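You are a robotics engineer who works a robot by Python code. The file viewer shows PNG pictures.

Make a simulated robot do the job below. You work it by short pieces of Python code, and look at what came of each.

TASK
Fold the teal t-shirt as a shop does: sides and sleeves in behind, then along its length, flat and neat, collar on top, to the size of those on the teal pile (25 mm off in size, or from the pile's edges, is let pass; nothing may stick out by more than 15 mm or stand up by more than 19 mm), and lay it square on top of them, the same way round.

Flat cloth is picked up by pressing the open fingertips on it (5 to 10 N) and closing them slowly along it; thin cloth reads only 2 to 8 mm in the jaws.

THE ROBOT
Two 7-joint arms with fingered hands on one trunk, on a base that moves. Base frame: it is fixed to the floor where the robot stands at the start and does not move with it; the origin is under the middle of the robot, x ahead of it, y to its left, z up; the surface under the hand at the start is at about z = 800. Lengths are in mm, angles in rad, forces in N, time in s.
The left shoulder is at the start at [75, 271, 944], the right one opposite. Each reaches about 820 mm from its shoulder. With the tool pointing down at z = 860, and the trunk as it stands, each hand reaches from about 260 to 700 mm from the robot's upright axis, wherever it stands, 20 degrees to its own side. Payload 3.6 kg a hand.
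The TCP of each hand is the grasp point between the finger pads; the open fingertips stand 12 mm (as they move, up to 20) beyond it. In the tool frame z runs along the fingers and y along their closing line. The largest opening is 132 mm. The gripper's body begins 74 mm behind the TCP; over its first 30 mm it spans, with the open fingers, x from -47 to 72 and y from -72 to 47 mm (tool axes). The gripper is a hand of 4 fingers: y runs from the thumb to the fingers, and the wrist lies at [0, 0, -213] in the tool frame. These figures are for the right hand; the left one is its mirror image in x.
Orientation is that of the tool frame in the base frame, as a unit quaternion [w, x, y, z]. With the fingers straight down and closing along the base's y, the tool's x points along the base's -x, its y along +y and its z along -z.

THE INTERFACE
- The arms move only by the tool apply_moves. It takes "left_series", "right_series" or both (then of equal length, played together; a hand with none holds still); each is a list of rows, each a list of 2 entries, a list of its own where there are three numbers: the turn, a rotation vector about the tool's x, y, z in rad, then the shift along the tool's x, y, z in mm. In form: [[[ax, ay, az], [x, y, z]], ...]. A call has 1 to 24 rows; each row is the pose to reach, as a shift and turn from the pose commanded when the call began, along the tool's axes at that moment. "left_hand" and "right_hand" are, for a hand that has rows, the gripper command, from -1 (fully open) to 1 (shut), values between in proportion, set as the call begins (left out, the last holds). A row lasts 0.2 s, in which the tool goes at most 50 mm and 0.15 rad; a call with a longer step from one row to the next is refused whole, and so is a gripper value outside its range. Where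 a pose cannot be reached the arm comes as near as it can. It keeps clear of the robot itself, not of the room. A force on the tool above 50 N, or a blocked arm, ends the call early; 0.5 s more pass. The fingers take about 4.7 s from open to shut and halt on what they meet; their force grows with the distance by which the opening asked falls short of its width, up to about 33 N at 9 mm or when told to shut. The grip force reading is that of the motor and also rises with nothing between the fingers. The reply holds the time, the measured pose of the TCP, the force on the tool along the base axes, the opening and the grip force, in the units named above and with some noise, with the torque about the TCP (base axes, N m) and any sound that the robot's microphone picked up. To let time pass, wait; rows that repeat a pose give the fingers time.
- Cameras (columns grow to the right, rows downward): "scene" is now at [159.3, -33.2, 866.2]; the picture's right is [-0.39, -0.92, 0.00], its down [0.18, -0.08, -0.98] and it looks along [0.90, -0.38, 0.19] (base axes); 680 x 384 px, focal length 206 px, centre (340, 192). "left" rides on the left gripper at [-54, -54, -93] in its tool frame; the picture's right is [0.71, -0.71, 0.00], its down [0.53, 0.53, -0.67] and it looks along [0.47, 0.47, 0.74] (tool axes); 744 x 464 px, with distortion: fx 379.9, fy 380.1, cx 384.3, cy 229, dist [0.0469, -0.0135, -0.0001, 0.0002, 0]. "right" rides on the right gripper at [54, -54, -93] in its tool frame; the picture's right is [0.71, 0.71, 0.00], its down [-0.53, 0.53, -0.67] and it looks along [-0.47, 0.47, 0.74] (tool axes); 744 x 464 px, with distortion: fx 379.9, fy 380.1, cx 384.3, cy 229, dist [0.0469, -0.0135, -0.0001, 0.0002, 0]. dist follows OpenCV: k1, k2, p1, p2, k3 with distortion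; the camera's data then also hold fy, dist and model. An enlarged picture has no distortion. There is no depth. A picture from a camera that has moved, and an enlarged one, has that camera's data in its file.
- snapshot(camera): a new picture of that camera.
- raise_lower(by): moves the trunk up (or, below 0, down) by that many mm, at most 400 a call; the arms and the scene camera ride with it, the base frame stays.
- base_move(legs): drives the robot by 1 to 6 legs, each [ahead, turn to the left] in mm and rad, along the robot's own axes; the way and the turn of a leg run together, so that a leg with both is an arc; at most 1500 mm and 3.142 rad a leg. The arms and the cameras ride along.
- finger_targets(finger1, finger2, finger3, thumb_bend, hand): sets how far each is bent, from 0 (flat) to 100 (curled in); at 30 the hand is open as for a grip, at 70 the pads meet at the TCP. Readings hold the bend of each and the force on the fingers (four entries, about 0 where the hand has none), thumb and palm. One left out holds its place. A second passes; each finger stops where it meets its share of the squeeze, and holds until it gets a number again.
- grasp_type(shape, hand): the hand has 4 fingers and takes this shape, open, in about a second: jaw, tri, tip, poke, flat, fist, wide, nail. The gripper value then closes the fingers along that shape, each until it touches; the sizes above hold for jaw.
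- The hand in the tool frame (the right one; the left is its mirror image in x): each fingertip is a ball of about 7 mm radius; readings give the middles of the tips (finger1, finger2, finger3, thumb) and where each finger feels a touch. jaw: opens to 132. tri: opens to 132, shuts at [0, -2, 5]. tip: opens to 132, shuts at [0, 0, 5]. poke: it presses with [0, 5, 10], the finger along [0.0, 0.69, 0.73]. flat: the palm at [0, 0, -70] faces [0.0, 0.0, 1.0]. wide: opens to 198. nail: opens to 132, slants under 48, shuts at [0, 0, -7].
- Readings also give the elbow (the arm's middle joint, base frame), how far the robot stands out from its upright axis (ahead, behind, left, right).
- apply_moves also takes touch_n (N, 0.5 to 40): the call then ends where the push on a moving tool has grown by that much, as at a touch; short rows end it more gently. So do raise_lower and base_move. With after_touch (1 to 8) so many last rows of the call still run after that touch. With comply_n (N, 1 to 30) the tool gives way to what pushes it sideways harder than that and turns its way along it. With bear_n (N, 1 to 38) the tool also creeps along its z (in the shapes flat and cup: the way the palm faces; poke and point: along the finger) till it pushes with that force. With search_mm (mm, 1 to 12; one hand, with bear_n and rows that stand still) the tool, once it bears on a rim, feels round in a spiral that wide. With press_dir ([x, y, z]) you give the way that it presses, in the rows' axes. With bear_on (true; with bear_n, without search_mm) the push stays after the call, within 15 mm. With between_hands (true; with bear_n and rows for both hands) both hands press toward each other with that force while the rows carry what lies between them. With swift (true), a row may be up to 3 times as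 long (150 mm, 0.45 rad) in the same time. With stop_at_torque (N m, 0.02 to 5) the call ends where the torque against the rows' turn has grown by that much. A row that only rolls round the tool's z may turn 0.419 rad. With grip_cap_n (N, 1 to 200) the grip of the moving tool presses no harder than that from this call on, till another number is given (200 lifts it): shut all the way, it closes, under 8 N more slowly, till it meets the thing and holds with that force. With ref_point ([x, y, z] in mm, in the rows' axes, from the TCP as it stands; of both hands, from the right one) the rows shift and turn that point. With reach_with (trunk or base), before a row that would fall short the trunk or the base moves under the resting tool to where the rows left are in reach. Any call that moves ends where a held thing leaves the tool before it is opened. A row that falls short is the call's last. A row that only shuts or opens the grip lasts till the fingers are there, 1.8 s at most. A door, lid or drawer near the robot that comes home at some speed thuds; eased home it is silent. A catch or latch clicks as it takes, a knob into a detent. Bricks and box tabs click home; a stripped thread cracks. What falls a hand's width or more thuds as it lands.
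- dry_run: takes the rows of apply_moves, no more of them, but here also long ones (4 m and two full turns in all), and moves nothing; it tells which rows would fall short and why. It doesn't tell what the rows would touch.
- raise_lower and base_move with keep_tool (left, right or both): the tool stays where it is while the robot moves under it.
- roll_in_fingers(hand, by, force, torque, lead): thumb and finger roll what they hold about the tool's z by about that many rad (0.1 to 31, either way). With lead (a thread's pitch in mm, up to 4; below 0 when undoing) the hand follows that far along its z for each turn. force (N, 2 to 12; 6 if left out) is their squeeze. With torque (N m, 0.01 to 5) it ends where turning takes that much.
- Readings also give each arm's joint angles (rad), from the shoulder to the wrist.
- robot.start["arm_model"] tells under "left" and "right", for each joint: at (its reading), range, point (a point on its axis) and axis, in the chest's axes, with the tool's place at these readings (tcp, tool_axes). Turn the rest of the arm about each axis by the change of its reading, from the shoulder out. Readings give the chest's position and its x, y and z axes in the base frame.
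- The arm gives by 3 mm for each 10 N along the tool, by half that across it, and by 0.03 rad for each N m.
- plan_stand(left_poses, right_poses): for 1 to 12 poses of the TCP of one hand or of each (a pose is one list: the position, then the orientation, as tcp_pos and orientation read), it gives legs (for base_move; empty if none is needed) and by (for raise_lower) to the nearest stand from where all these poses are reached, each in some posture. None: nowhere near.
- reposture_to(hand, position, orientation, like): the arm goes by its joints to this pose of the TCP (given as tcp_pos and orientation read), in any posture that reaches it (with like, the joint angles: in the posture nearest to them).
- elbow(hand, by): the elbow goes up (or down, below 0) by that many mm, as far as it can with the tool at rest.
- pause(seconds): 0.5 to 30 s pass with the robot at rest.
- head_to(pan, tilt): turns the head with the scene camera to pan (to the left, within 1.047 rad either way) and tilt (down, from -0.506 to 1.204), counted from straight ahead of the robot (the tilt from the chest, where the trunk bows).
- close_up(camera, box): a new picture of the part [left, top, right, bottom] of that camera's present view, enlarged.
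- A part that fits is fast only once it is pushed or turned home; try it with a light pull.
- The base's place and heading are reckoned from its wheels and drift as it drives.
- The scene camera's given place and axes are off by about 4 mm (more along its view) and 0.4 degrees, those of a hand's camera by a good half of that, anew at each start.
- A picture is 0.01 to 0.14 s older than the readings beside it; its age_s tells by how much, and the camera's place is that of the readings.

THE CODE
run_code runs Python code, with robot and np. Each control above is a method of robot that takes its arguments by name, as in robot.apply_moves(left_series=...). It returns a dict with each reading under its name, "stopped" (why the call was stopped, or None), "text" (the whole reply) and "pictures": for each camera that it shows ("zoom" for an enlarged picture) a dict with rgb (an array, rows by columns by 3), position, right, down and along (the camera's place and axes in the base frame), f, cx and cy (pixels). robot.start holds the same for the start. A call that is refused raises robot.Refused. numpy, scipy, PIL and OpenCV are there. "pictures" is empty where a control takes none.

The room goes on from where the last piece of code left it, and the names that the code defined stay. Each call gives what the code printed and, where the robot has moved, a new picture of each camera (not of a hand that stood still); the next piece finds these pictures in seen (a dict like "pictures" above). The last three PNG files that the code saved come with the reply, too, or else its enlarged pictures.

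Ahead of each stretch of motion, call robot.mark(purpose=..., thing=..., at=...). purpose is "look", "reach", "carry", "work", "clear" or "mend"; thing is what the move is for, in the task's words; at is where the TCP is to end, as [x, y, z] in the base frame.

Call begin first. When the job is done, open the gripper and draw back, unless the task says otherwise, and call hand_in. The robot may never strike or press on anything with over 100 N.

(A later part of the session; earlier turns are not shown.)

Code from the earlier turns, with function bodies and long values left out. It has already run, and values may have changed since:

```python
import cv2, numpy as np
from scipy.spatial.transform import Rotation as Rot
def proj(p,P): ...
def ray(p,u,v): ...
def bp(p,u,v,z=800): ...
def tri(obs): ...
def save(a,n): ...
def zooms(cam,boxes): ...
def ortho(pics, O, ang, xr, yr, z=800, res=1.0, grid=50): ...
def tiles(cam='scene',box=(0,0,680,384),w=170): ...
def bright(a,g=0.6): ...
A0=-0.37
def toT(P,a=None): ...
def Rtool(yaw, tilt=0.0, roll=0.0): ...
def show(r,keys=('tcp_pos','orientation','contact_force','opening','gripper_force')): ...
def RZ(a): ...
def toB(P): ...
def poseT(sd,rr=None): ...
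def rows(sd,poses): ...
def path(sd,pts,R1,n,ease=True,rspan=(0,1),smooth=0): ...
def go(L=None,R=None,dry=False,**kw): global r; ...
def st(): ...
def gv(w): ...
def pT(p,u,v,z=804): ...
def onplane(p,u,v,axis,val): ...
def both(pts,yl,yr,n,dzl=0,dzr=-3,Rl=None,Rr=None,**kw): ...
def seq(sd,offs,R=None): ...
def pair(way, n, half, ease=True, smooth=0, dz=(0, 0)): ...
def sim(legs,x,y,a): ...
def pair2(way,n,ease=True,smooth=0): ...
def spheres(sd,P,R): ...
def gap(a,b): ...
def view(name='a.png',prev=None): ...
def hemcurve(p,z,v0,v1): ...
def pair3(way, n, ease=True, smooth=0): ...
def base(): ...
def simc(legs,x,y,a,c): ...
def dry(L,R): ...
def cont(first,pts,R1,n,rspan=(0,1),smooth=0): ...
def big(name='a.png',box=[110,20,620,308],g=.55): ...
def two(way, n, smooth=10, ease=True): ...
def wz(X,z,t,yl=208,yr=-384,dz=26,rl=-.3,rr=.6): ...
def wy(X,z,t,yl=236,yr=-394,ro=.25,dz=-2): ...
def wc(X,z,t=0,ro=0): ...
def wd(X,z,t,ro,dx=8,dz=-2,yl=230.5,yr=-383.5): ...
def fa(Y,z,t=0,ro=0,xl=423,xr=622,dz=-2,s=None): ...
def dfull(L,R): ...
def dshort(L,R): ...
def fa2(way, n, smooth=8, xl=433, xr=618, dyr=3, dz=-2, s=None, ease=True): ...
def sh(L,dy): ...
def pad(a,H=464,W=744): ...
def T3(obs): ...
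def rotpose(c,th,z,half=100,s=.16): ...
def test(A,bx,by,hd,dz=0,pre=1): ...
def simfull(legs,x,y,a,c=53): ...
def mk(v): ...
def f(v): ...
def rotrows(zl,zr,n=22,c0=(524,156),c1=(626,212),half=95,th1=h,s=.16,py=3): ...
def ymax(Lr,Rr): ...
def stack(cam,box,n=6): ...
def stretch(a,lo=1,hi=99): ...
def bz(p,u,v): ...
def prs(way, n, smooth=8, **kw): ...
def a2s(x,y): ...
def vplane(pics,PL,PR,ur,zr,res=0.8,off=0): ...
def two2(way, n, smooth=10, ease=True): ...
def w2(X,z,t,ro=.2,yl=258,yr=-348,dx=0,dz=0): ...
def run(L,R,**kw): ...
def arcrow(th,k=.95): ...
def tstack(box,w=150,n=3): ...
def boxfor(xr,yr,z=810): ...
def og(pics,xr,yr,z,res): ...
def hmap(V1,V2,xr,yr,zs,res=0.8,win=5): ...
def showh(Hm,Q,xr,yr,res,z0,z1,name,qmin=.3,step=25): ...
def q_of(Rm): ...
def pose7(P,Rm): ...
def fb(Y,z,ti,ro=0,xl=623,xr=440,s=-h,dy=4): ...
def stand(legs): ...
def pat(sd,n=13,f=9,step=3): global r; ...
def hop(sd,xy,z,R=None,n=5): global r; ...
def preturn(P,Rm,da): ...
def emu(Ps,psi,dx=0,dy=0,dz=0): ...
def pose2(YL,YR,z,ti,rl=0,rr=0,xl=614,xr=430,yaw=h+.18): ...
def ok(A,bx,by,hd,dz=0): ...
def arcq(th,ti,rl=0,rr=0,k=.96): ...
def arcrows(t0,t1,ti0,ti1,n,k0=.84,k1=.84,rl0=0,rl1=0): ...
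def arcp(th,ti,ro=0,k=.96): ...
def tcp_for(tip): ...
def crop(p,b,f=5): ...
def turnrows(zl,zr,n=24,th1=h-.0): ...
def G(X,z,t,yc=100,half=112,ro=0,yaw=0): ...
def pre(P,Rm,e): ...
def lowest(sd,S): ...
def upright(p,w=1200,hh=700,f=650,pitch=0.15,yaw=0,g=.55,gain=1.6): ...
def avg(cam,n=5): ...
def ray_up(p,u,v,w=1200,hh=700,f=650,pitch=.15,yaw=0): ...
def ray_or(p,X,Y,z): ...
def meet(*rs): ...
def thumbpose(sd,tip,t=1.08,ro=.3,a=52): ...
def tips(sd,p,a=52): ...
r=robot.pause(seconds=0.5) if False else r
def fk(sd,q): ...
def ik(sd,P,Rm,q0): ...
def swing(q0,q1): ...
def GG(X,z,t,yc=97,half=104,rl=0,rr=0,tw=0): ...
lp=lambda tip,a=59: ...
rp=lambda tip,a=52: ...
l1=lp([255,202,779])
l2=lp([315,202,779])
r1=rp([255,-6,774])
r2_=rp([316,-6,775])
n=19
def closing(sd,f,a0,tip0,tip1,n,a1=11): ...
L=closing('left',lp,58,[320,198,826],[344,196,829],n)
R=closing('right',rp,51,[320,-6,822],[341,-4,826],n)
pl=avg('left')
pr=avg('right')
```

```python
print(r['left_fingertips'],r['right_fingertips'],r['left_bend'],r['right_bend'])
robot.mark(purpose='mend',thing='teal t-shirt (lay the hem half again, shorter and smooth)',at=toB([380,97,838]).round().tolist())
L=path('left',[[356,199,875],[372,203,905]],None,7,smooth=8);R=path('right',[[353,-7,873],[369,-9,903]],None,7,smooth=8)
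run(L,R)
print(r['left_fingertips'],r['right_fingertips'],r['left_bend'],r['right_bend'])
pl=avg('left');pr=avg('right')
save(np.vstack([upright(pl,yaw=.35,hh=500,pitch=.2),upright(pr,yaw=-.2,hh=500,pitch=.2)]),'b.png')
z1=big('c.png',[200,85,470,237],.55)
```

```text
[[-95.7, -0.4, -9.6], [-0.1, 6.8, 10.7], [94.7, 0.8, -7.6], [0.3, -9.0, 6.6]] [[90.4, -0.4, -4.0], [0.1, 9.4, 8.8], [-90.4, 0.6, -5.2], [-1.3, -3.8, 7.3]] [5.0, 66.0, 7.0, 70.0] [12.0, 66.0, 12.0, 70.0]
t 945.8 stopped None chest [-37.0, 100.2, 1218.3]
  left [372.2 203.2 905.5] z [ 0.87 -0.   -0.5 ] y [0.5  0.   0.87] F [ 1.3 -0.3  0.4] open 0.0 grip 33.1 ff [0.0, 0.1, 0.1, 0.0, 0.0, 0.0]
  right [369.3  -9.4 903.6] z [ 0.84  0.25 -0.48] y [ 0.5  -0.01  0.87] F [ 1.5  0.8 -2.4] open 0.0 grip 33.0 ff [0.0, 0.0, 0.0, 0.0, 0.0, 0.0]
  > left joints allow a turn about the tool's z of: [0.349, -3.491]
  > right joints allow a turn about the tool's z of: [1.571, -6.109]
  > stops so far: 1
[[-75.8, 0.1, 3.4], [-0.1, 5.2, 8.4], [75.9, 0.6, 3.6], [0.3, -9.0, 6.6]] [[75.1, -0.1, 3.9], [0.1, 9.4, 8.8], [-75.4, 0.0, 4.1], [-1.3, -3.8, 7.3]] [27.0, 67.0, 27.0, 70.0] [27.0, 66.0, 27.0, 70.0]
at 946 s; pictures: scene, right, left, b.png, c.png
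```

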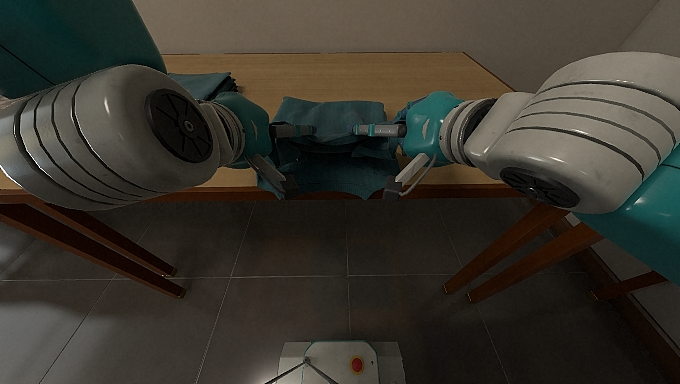

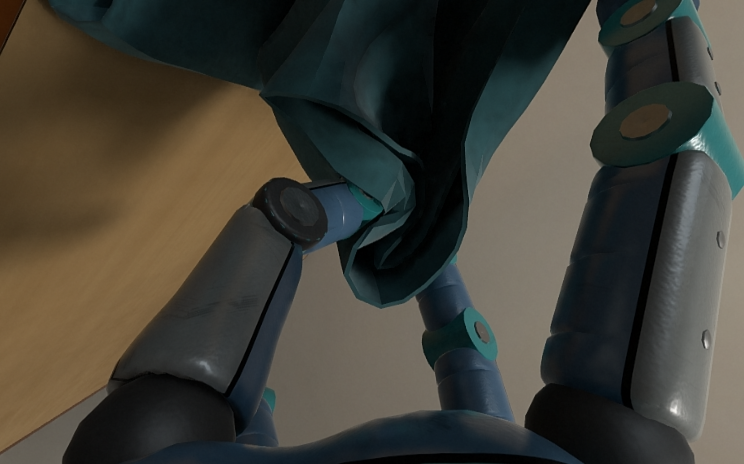

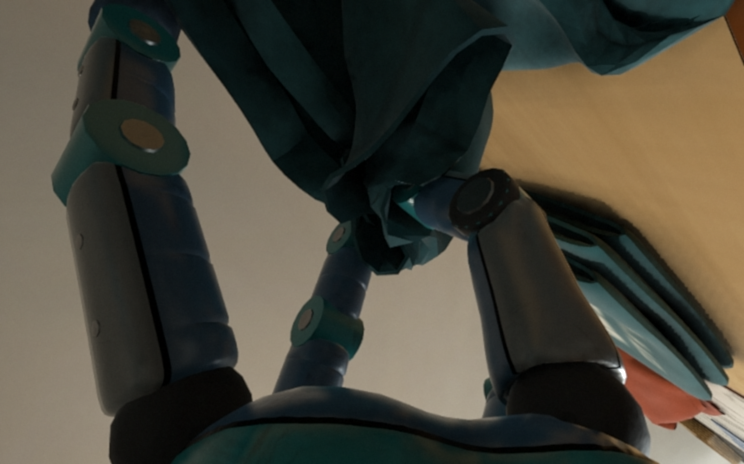

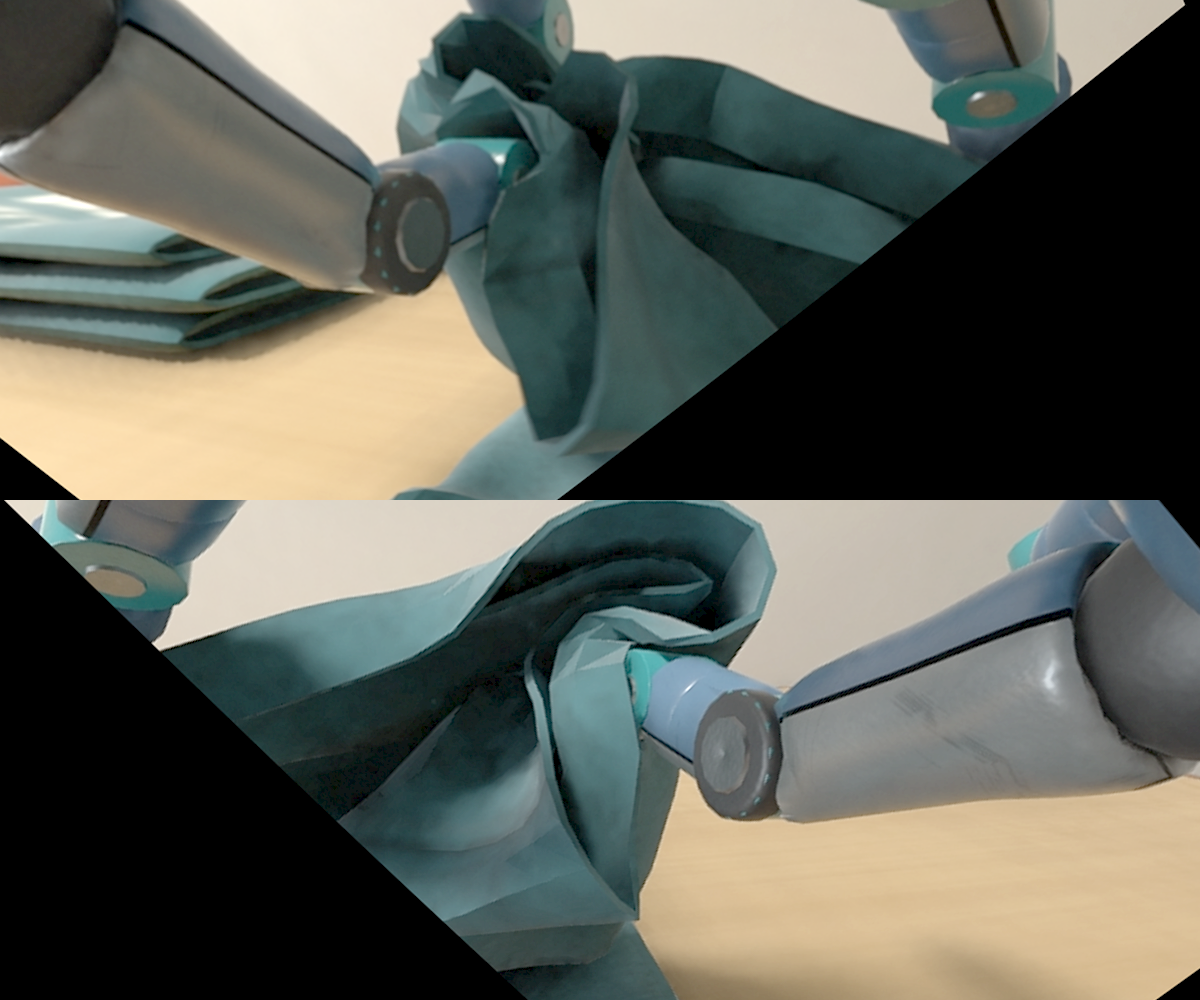

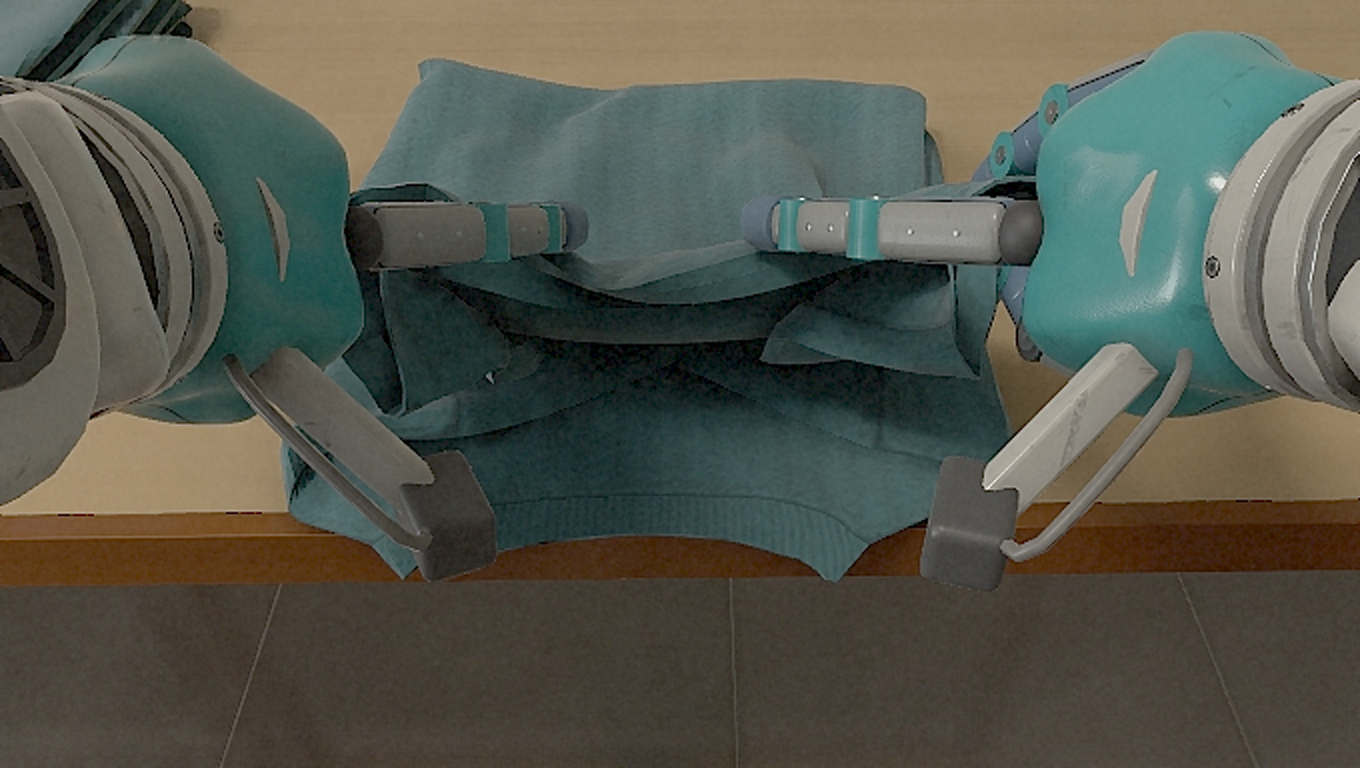

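```python
bx=boxfor((280,480),(-70,270));V1=tstack(bx,w=90,n=3)
save(ortho(V1,(0,0),A0,(280,480),(-100,300),z=805,res=0.4,grid=25)[0],'a.png')
def HH(X,z,t,yl=213,yr_=-11,rl=0,rr=.2,tw=0,dx=0):
    TL=Rot.from_rotvec([0,0,-tw]).as_matrix();TR=Rot.from_rotvec([0,0,tw]).as_matrix()
    return (np.array([X+dx,yl,z]),Rtool(0,t,-rl)@TL),(np.array([X-dx,yr_,z]),Rtool(0,t,rr)@TR)
def hrows(way,n,smooth=15,ease=True):
    # way rows: X,z,t,yl,yr,rl,rr,tw,dx
    W=np.array(way,float);D=np.diff(W,axis=0)
    d=np.r_[0,np.cumsum(np.sqrt((D[:,[0,1,3,4,8]]**2).sum(1)+((250*D[:,[2,5,6,7]])**2).sum(1))+1e-6)]
    v=np.minimum(1,np.minimum(np.arange(1,n+1),np.arange(n,0,-1))/3.) if ease else np.ones(n);t=np.cumsum(v)/v.sum()
    A=[]
    for u in t:
        w=min(smooth,u*d[-1],(1-u)*d[-1]);ss=u*d[-1]+np.linspace(-w,w,9)
        A.append(HH(*[np.interp(ss,d,W[:,i]).mean() for i in range(9)]))
    return [a[0] for a in A],[a[1] for a in A]
way=[(371,904,1.05,203,-9,0,.25,0,1.5),(430,1000,1.0,210,-10,0,.2,0,0),(520,1070,1.0,212,-10,0,.15,0,0),(620,1098,1.05,213,-10,0,.1,0,0),(688,1074,1.1,213,-10,0,.1,0,0)]
L,R=hrows(way,22,25);print(dshort(L,R))
```

```text
every row is in reach
at 946 s; pictures: scene, a.png
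```

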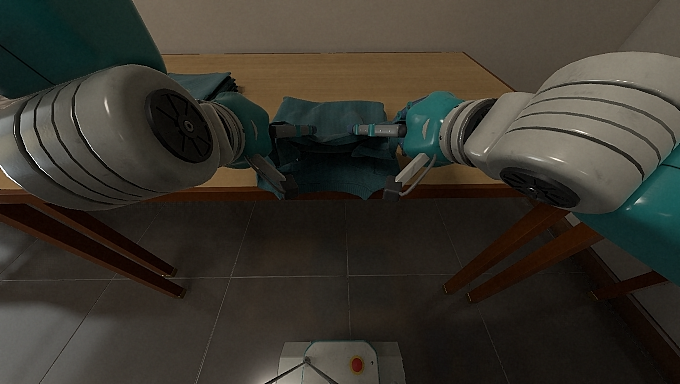

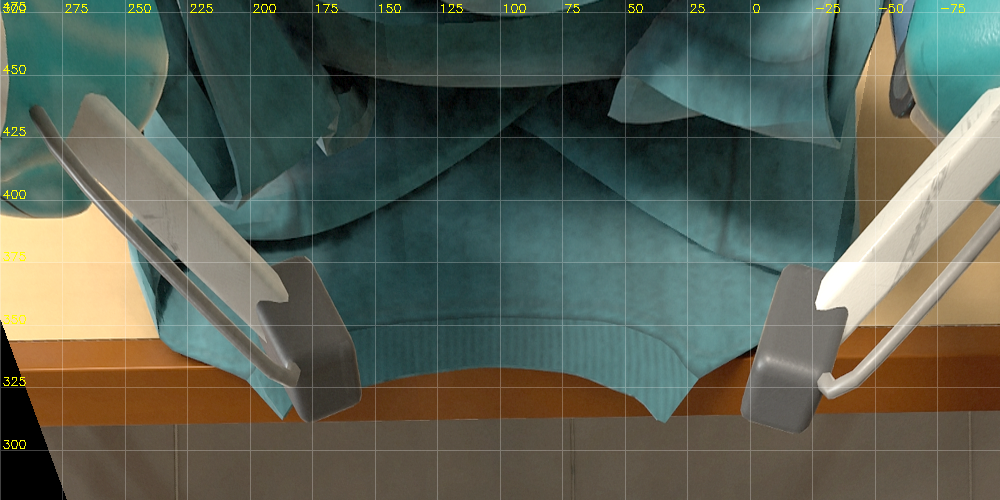

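```python
run(L,R)
print(r['left_joint angles'])
z1=big('c.png',[200,20,470,220],.55)
```

```text
t 951.2 stopped None chest [-36.3, 100.1, 1218.1]
  left [ 687.6  211.6 1073.2] z [ 0.89 -0.   -0.45] y [ 0.45 -0.    0.89] F [ 0.8 -0.3  0.2] open 0.0 grip 33.5 ff [0.0, 0.0, 0.0, 0.0, 0.0, 0.0]
  right [ 688.6   -9.1 1072.9] z [ 0.88  0.11 -0.46] y [ 0.46 -0.    0.89] F [ 1.5  1.  -2. ] open 0.0 grip 32.8 ff [0.0, 0.0, 0.0, 0.0, 0.1, 0.1]
  > left joints allow a turn about the tool's z of: [1.92, -5.061]
  > right joints allow a turn about the tool's z of: [2.094, -5.236]
  > stops so far: 1
[1.815, 0.412, -2.176, 1.018, -2.309, 0.557, -1.309]
at 951 s; pictures: scene, right, left, c.png
```

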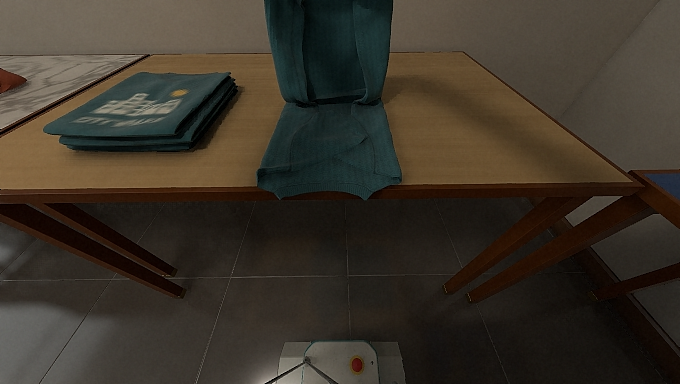

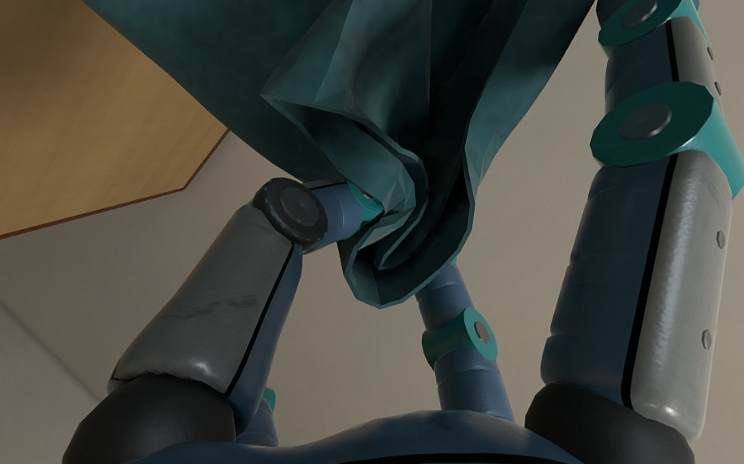

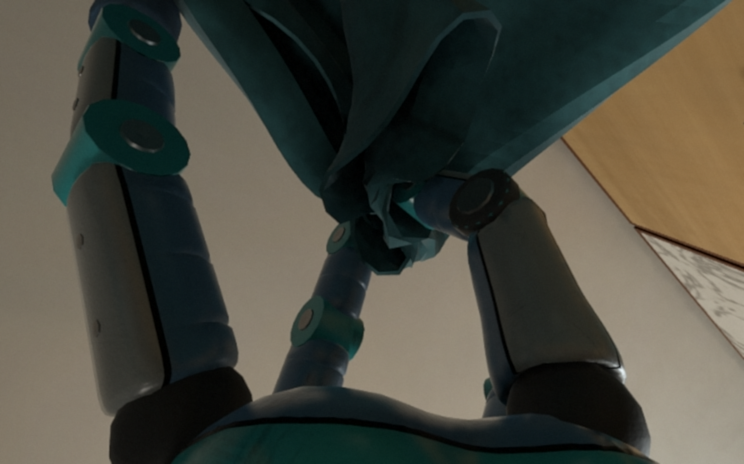

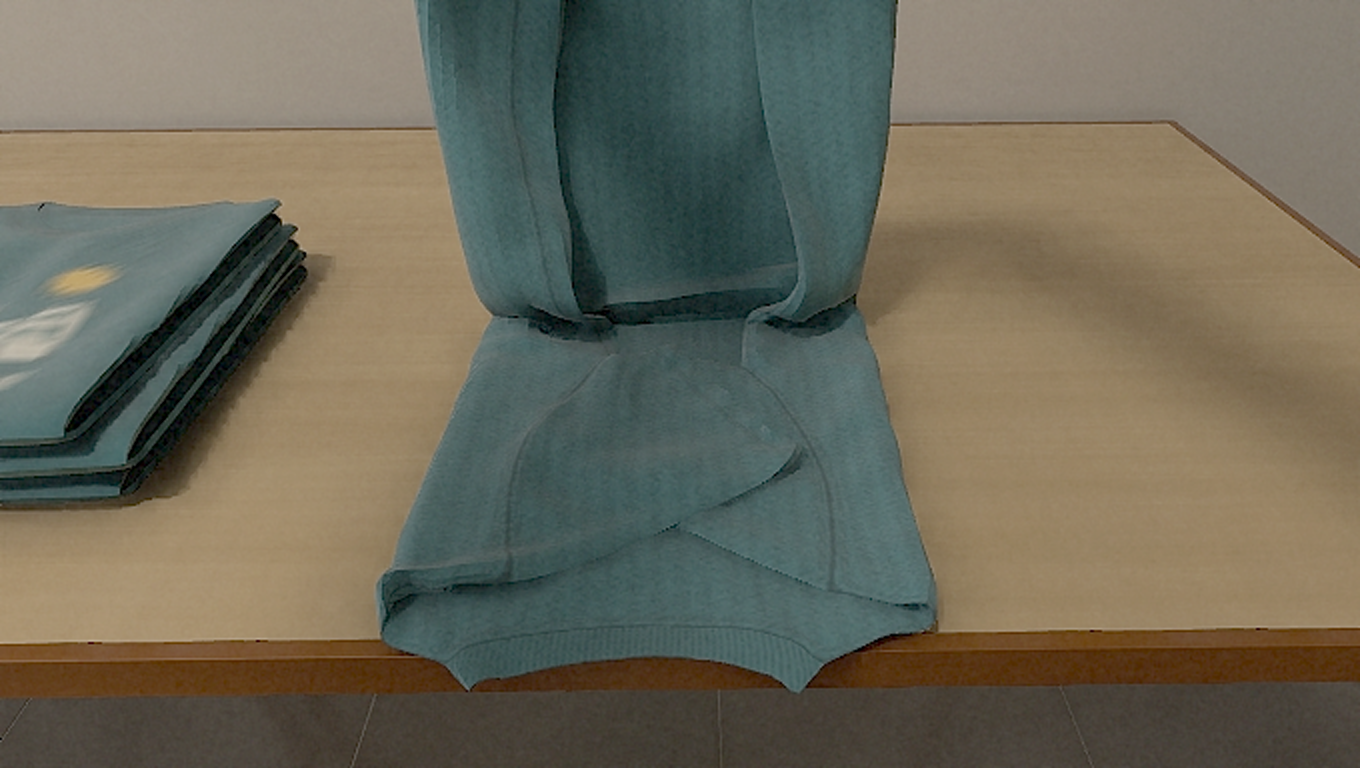

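```python
c=stack('scene',[265,60,405,139],6);save(cv2.resize(bright(np.clip(c['f32']*2.2,0,255),.6),None,fx=1.9,fy=1.9),'c.png')
bx=boxfor((290,720),(-70,270));V1=tstack(bx,w=90,n=3)
save(ortho(V1,(0,0),A0,(290,740),(-100,300),z=812,res=0.55,grid=25)[0],'a.png')
```

```text
at 952 s; pictures: c.png, a.png
```

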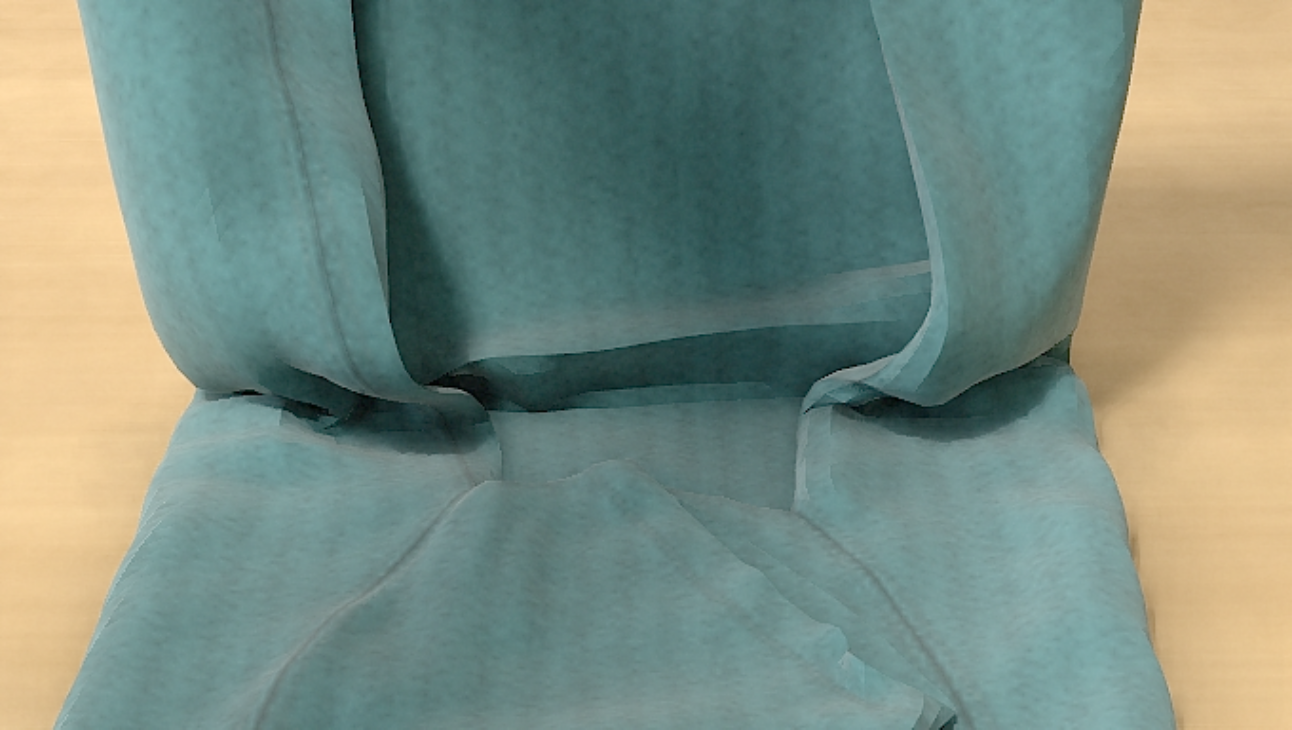

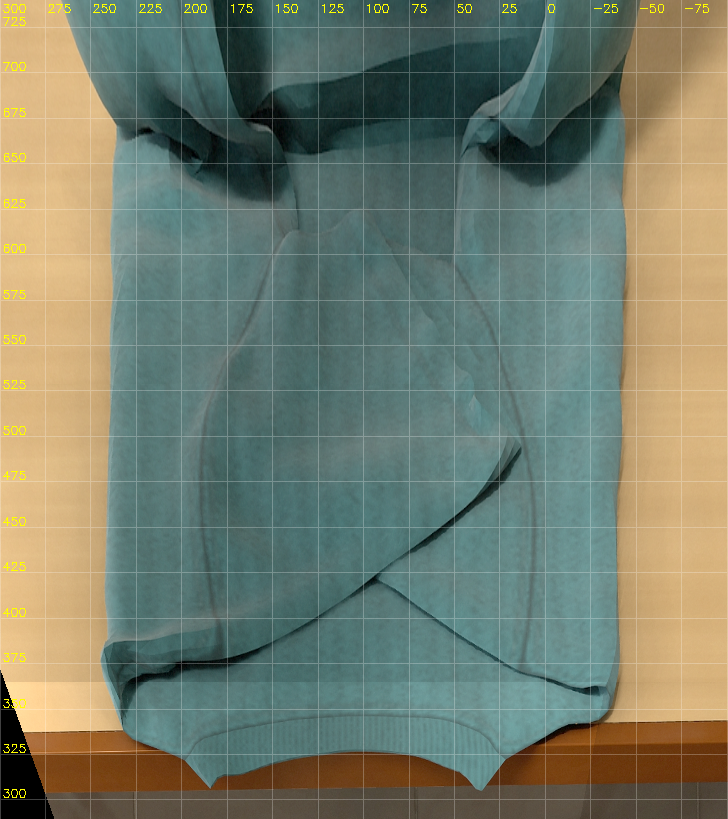

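```python
way=[(688,1074,1.1,212,-9,0,.1,0,0)]
for th in np.linspace(1.6,2.78,7):
    u=(th-1.6)/1.18
    way.append((648+268*np.cos(th),812+250*np.sin(th),1.08-.2*u,211-4*u,-9+3*u,0,.1-.05*u,.35*u,0))
print(np.round(way[-1],2))
L,R=hrows(way,22,15);print(dshort(L,R))
run(L,R)
print(r['left_joint angles'])
pl=avg('left');pr=avg('right')
save(np.vstack([upright(pl,yaw=.3,hh=500,pitch=.4),upright(pr,yaw=-.3,hh=500,pitch=.4)]),'b.png')
z1=big('c.png',[200,70,470,222],.55)
```

```text
[ 3.9733e+02  9.0044e+02  8.8000e-01  2.0700e+02 -6.0000e+00  0.0000e+00
  5.0000e-02  3.5000e-01  0.0000e+00]
every row is in reach
t 957.1 stopped None chest [-36.7, 100.3, 1218.1]
  left [397.1 206.8 900.9] z [ 0.77  0.   -0.64] y [0.6  0.34 0.73] F [ 1.2 -0.7  0.3] open 0.0 grip 33.4 ff [0.1, 0.0, 0.1, 0.0, 0.0, 0.0]
  right [398.   -4.8 899.5] z [ 0.77  0.04 -0.63] y [ 0.6  -0.34  0.72] F [ 1.2  1.  -1.4] open 0.0 grip 32.5 ff [0.0, 0.1, 0.0, 0.0, 0.0, 0.0]
  > left joints allow a turn about the tool's z of: [1.571, -3.665]
  > right joints allow a turn about the tool's z of: [0.873, -5.76]
  > stops so far: 1
[1.595, 0.538, -2.098, 2.042, -2.766, 1.332, -0.438]
at 957 s; pictures: scene, right, left, b.png, c.png
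```

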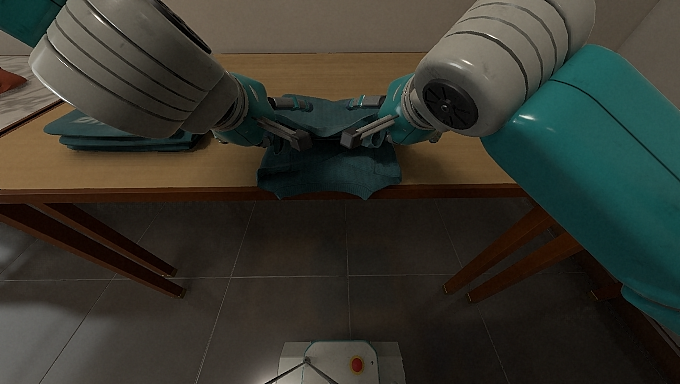

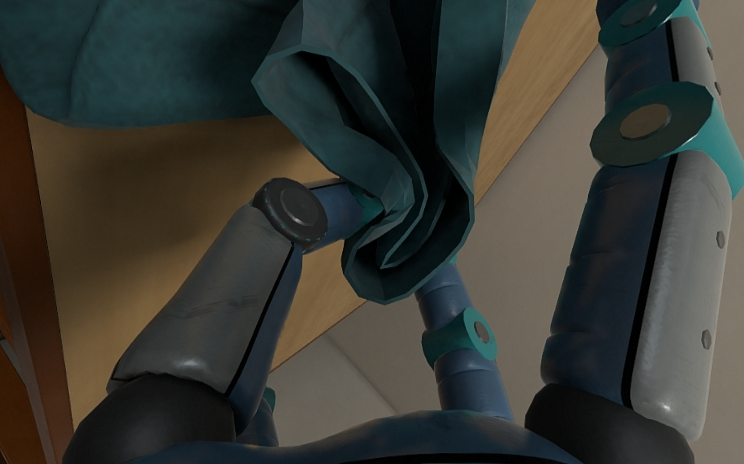

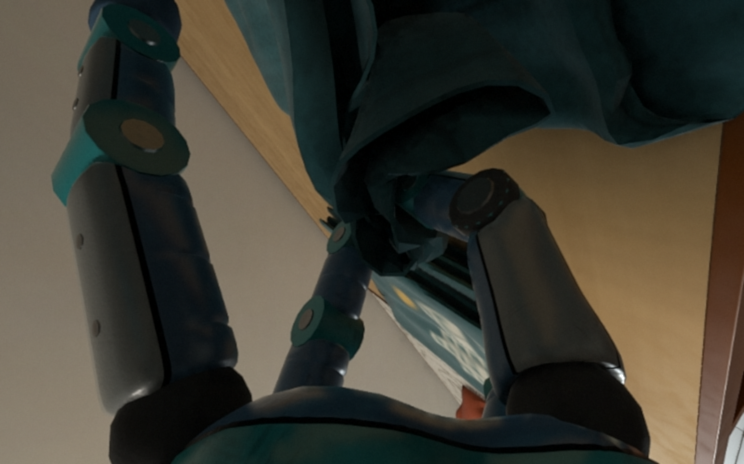

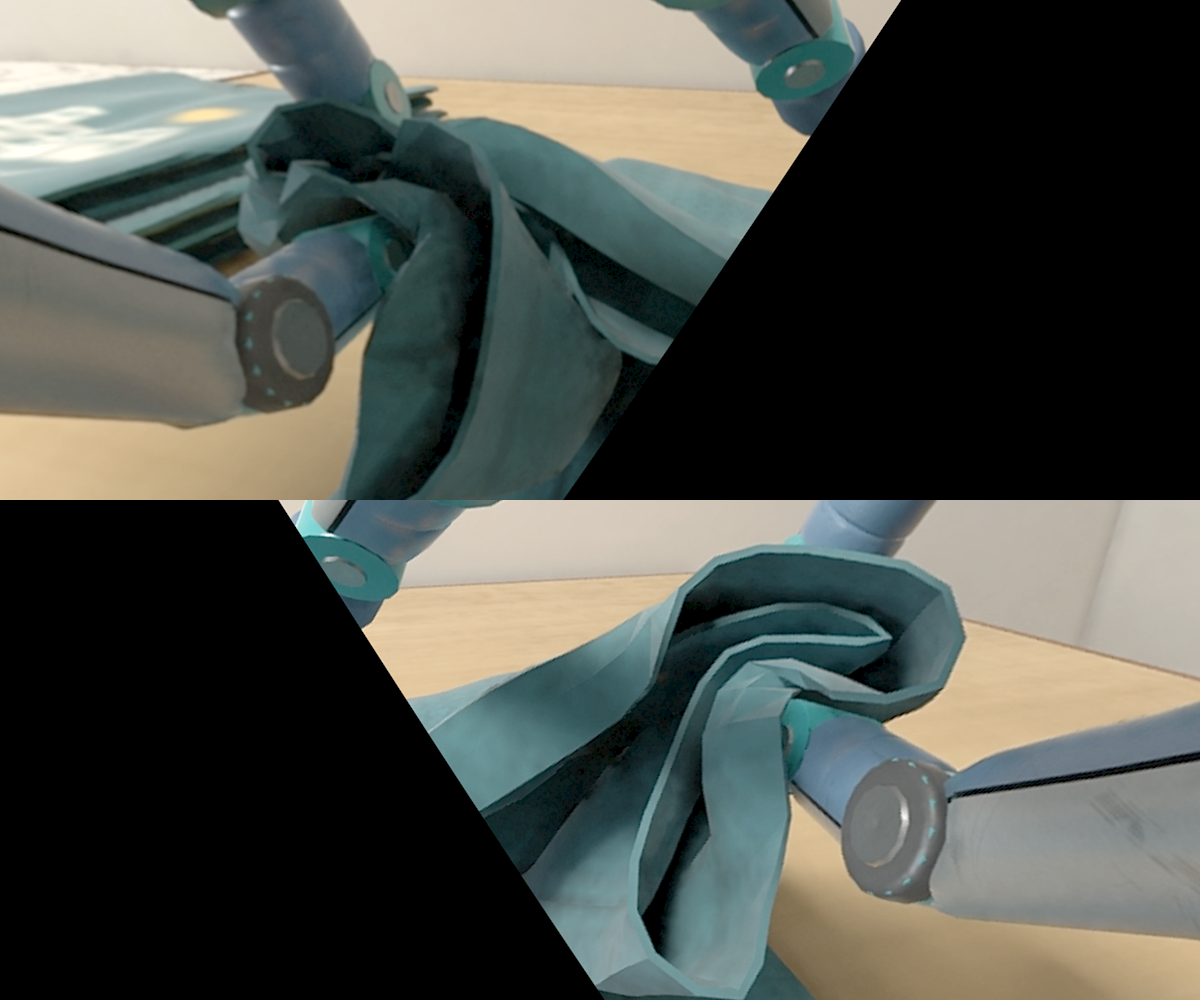

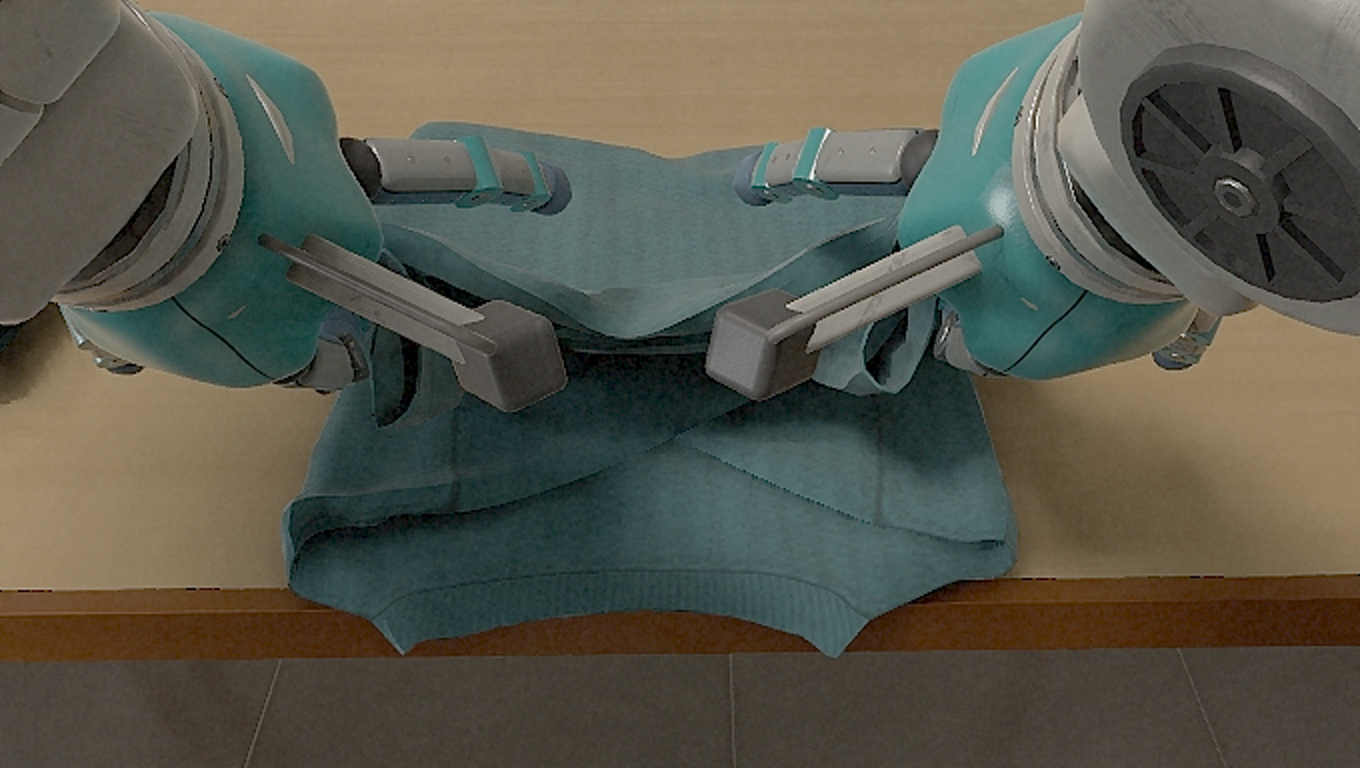

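```python
def hrows2(way,n,smooth=6):
    # rows: XL,YL,zL,tL,twL, XR,YR,zR,tR,twR
    W=np.array(way,float);D=np.diff(W,axis=0)
    d=np.r_[0,np.cumsum(np.maximum(np.linalg.norm(D[:,:3],axis=1),np.linalg.norm(D[:,5:8],axis=1))+100*np.abs(D[:,[3,4,8,9]]).max(1)+1e-6)]
    v=np.minimum(1,np.minimum(np.arange(1,n+1),np.arange(n,0,-1))/3.);t=np.cumsum(v)/v.sum();L=[];R=[]
    for u in t:
        w=min(smooth,u*d[-1],(1-u)*d[-1]);ss=u*d[-1]+np.linspace(-w,w,9)
        a=[np.interp(ss,d,W[:,i]).mean() for i in range(10)]
        L.append((np.array(a[:3]),Rtool(0,a[3])@Rot.from_rotvec([0,0,-a[4]]).as_matrix()));R.append((np.array(a[5:8]),Rtool(0,a[8],.04)@Rot.from_rotvec([0,0,a[9]]).as_matrix()))
    return L,R
way=[(397,207,901,.88,.35,398,-5,900,.88,.35),
     (398,168,896,.88,.15,401,-22,908,.88,.15),
     (392,168,874,.86,.15,401,-22,908,.88,.15),
     (385,205,848,.82,.15,398,12,897,.88,.15),
     (383,217,843,.8,.1,392,24,873,.86,.15),
     (383,217,842,.8,.05,385,-4,848,.82,.12),
     (383,216,842,.8,.0,384,-11,841,.8,.0)]
L,R=hrows2(way,24);print([gap(p,q) for p,q in zip(L,R)]);print(dshort(L,R))
```

```text
[np.float64(24.9), np.float64(24.0), np.float64(22.7), np.float64(21.8), np.float64(21.0), np.float64(20.5), np.float64(21.0), np.float64(23.4), np.float64(26.4), np.float64(28.4), np.float64(30.1), np.float64(31.8), np.float64(33.5), np.float64(34.0), np.float64(32.2), np.float64(30.6), np.float64(31.1), np.float64(36.6), np.float64(40.1), np.float64(44.3), np.float64(48.4), np.float64(50.5), np.float64(52.1), np.float64(53.0)]
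every row is in reach
at 957 s; pictures: scene
```

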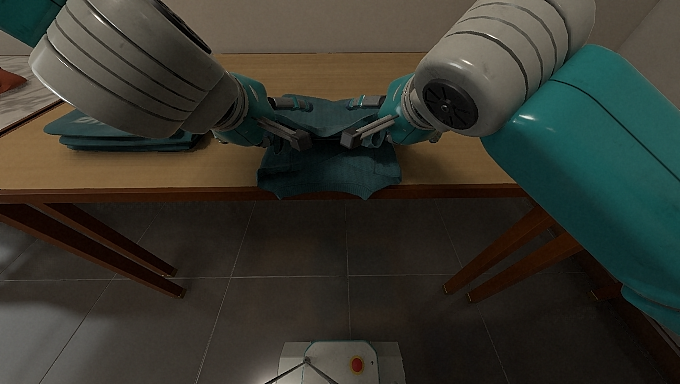

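```python
run(L,R)
pl=avg('left');pr=avg('right')
save(np.vstack([upright(pl,yaw=.3,hh=500,pitch=.3),upright(pr,yaw=-.3,hh=500,pitch=.3)]),'b.png')
z1=big('c.png',[200,70,470,222],.55)
```

```text
t 962.3 stopped None chest [-36.8, 100.2, 1217.8]
  left [383.4 216.  842.7] z [ 0.72  0.   -0.7 ] y [0.7  0.01 0.72] F [ 1.  -0.9  0.4] open 0.0 grip 32.7 ff [0.0, 0.0, 0.1, 0.1, 0.0, 0.1]
  right [383.8 -11.6 840.3] z [ 0.72  0.04 -0.7 ] y [0.7  0.   0.72] F [ 0.8  1.4 -0.9] open 0.0 grip 32.8 ff [0.0, 0.0, 0.0, 0.0, 0.0, 0.0]
  > left joints allow a turn about the tool's z of: [2.793, -4.014]
  > right joints allow a turn about the tool's z of: [1.396, -5.411]
  > stops so far: 1
at 964 s; pictures: scene, right, left, b.png, c.png
```

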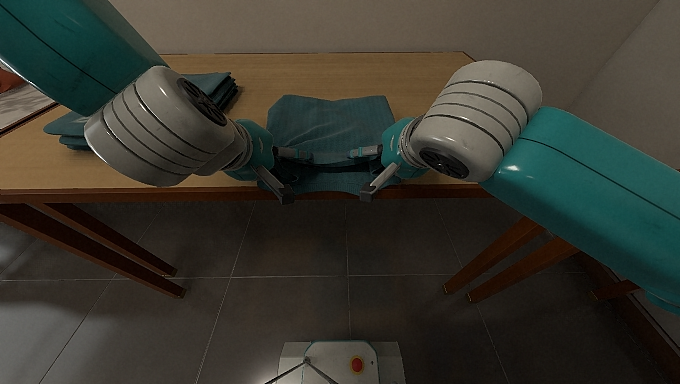

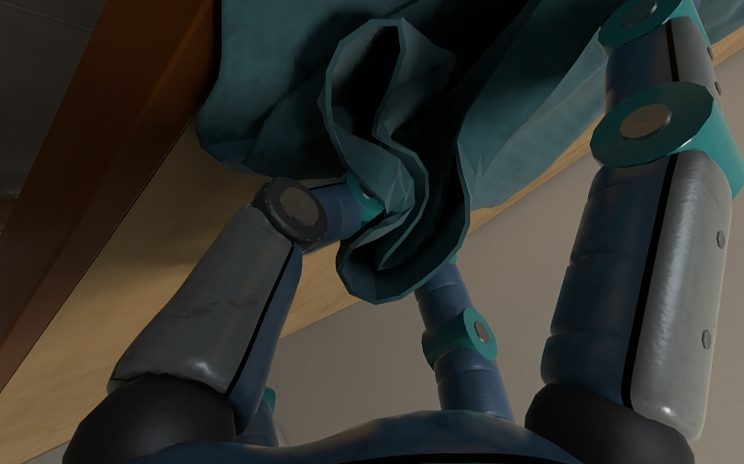

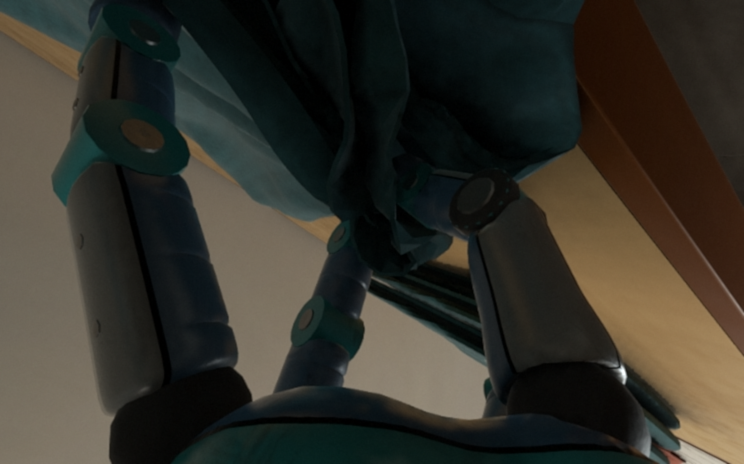

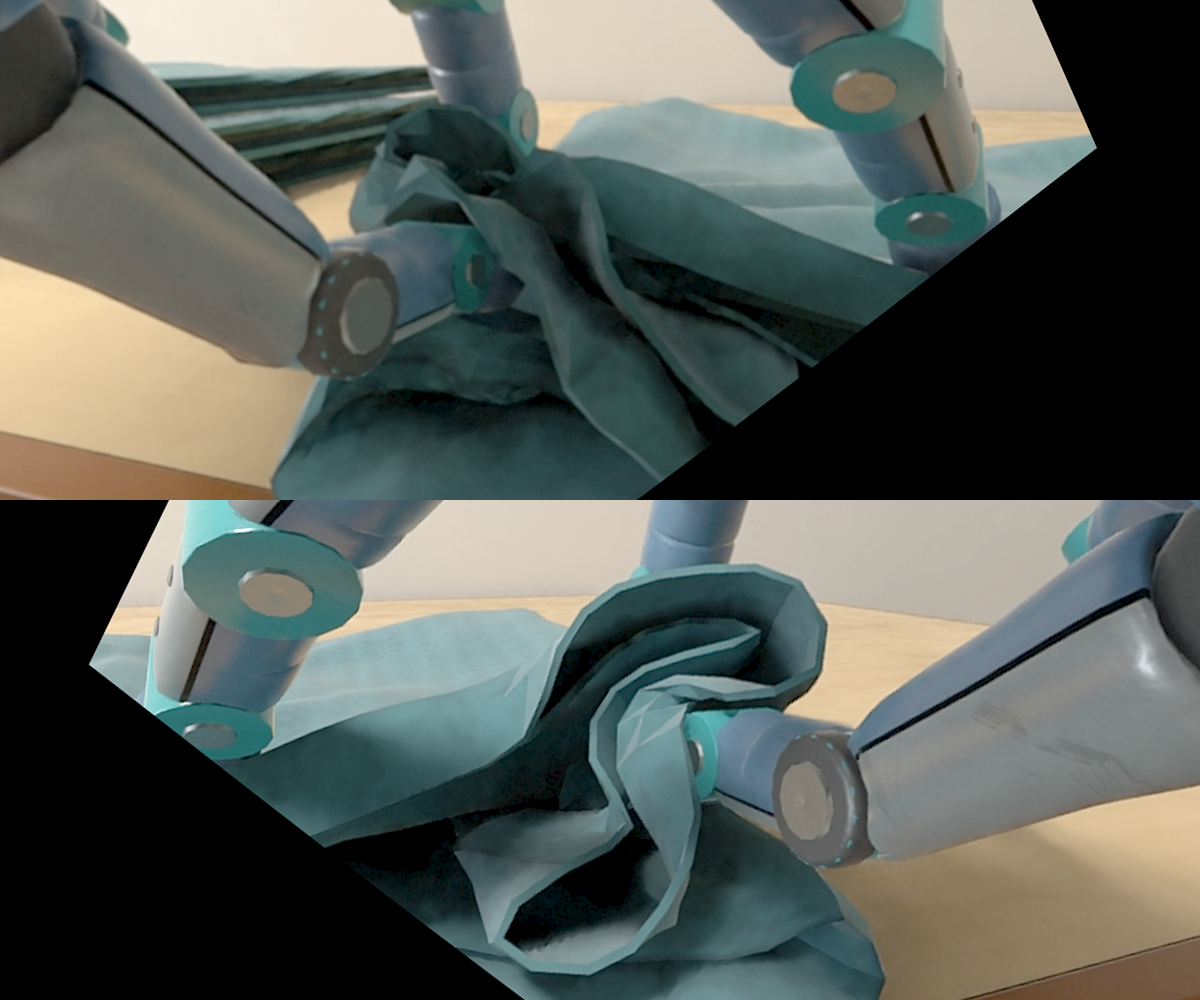

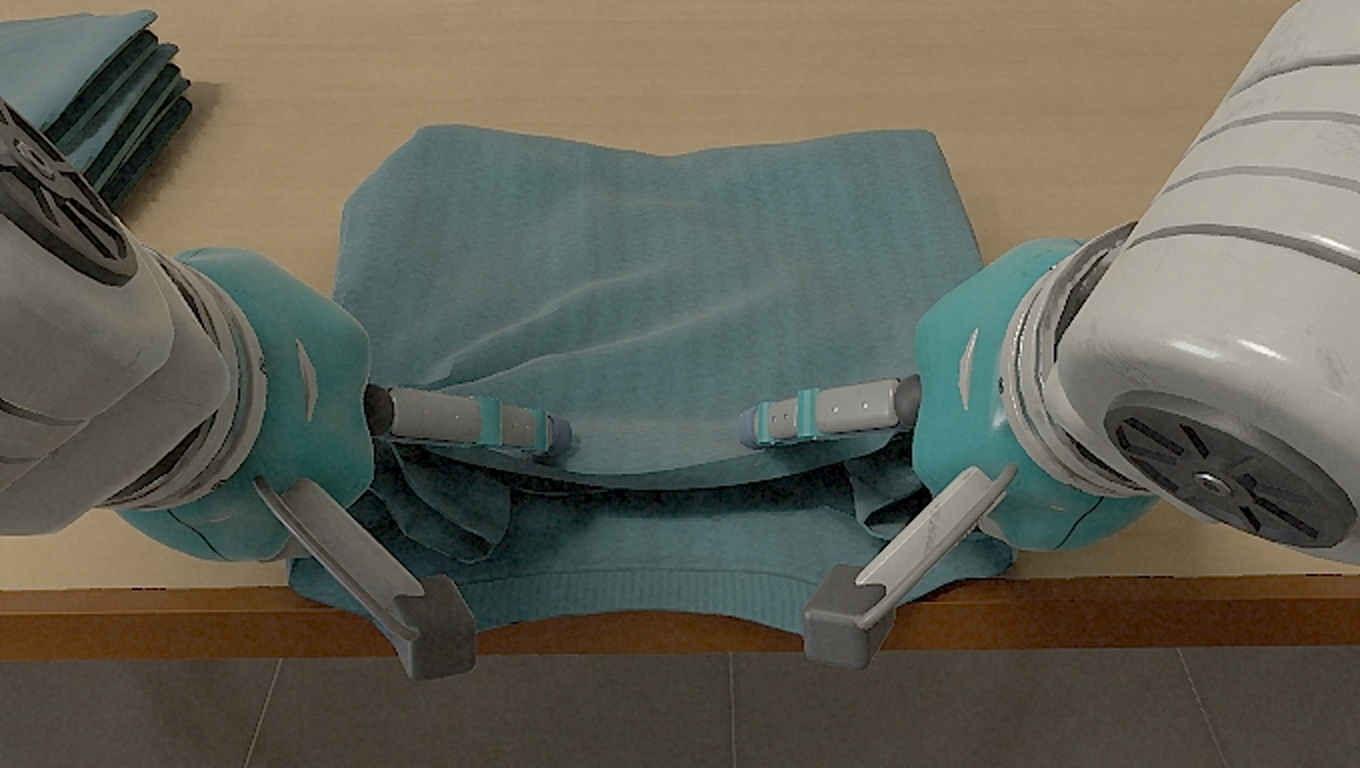

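```python
bx=boxfor((290,720),(-70,270));V1=tstack(bx,w=90,n=3)
save(ortho(V1,(0,0),A0,(290,740),(-100,300),z=825,res=0.5,grid=25)[0],'a.png')
S=V1[0]
print('R flap',meet(ray_up(pr,560,472,hh=500,pitch=.3,yaw=-.3),ray_or(S,*pT(S if False else seen['scene'],200+880/1360*270,70+537/768*152,815)[:2],815)))
```

```text
R flap (array([395.9,   8.2, 781.6]), [np.float64(1.7), np.float64(1.7)])
at 964 s; pictures: a.png
```

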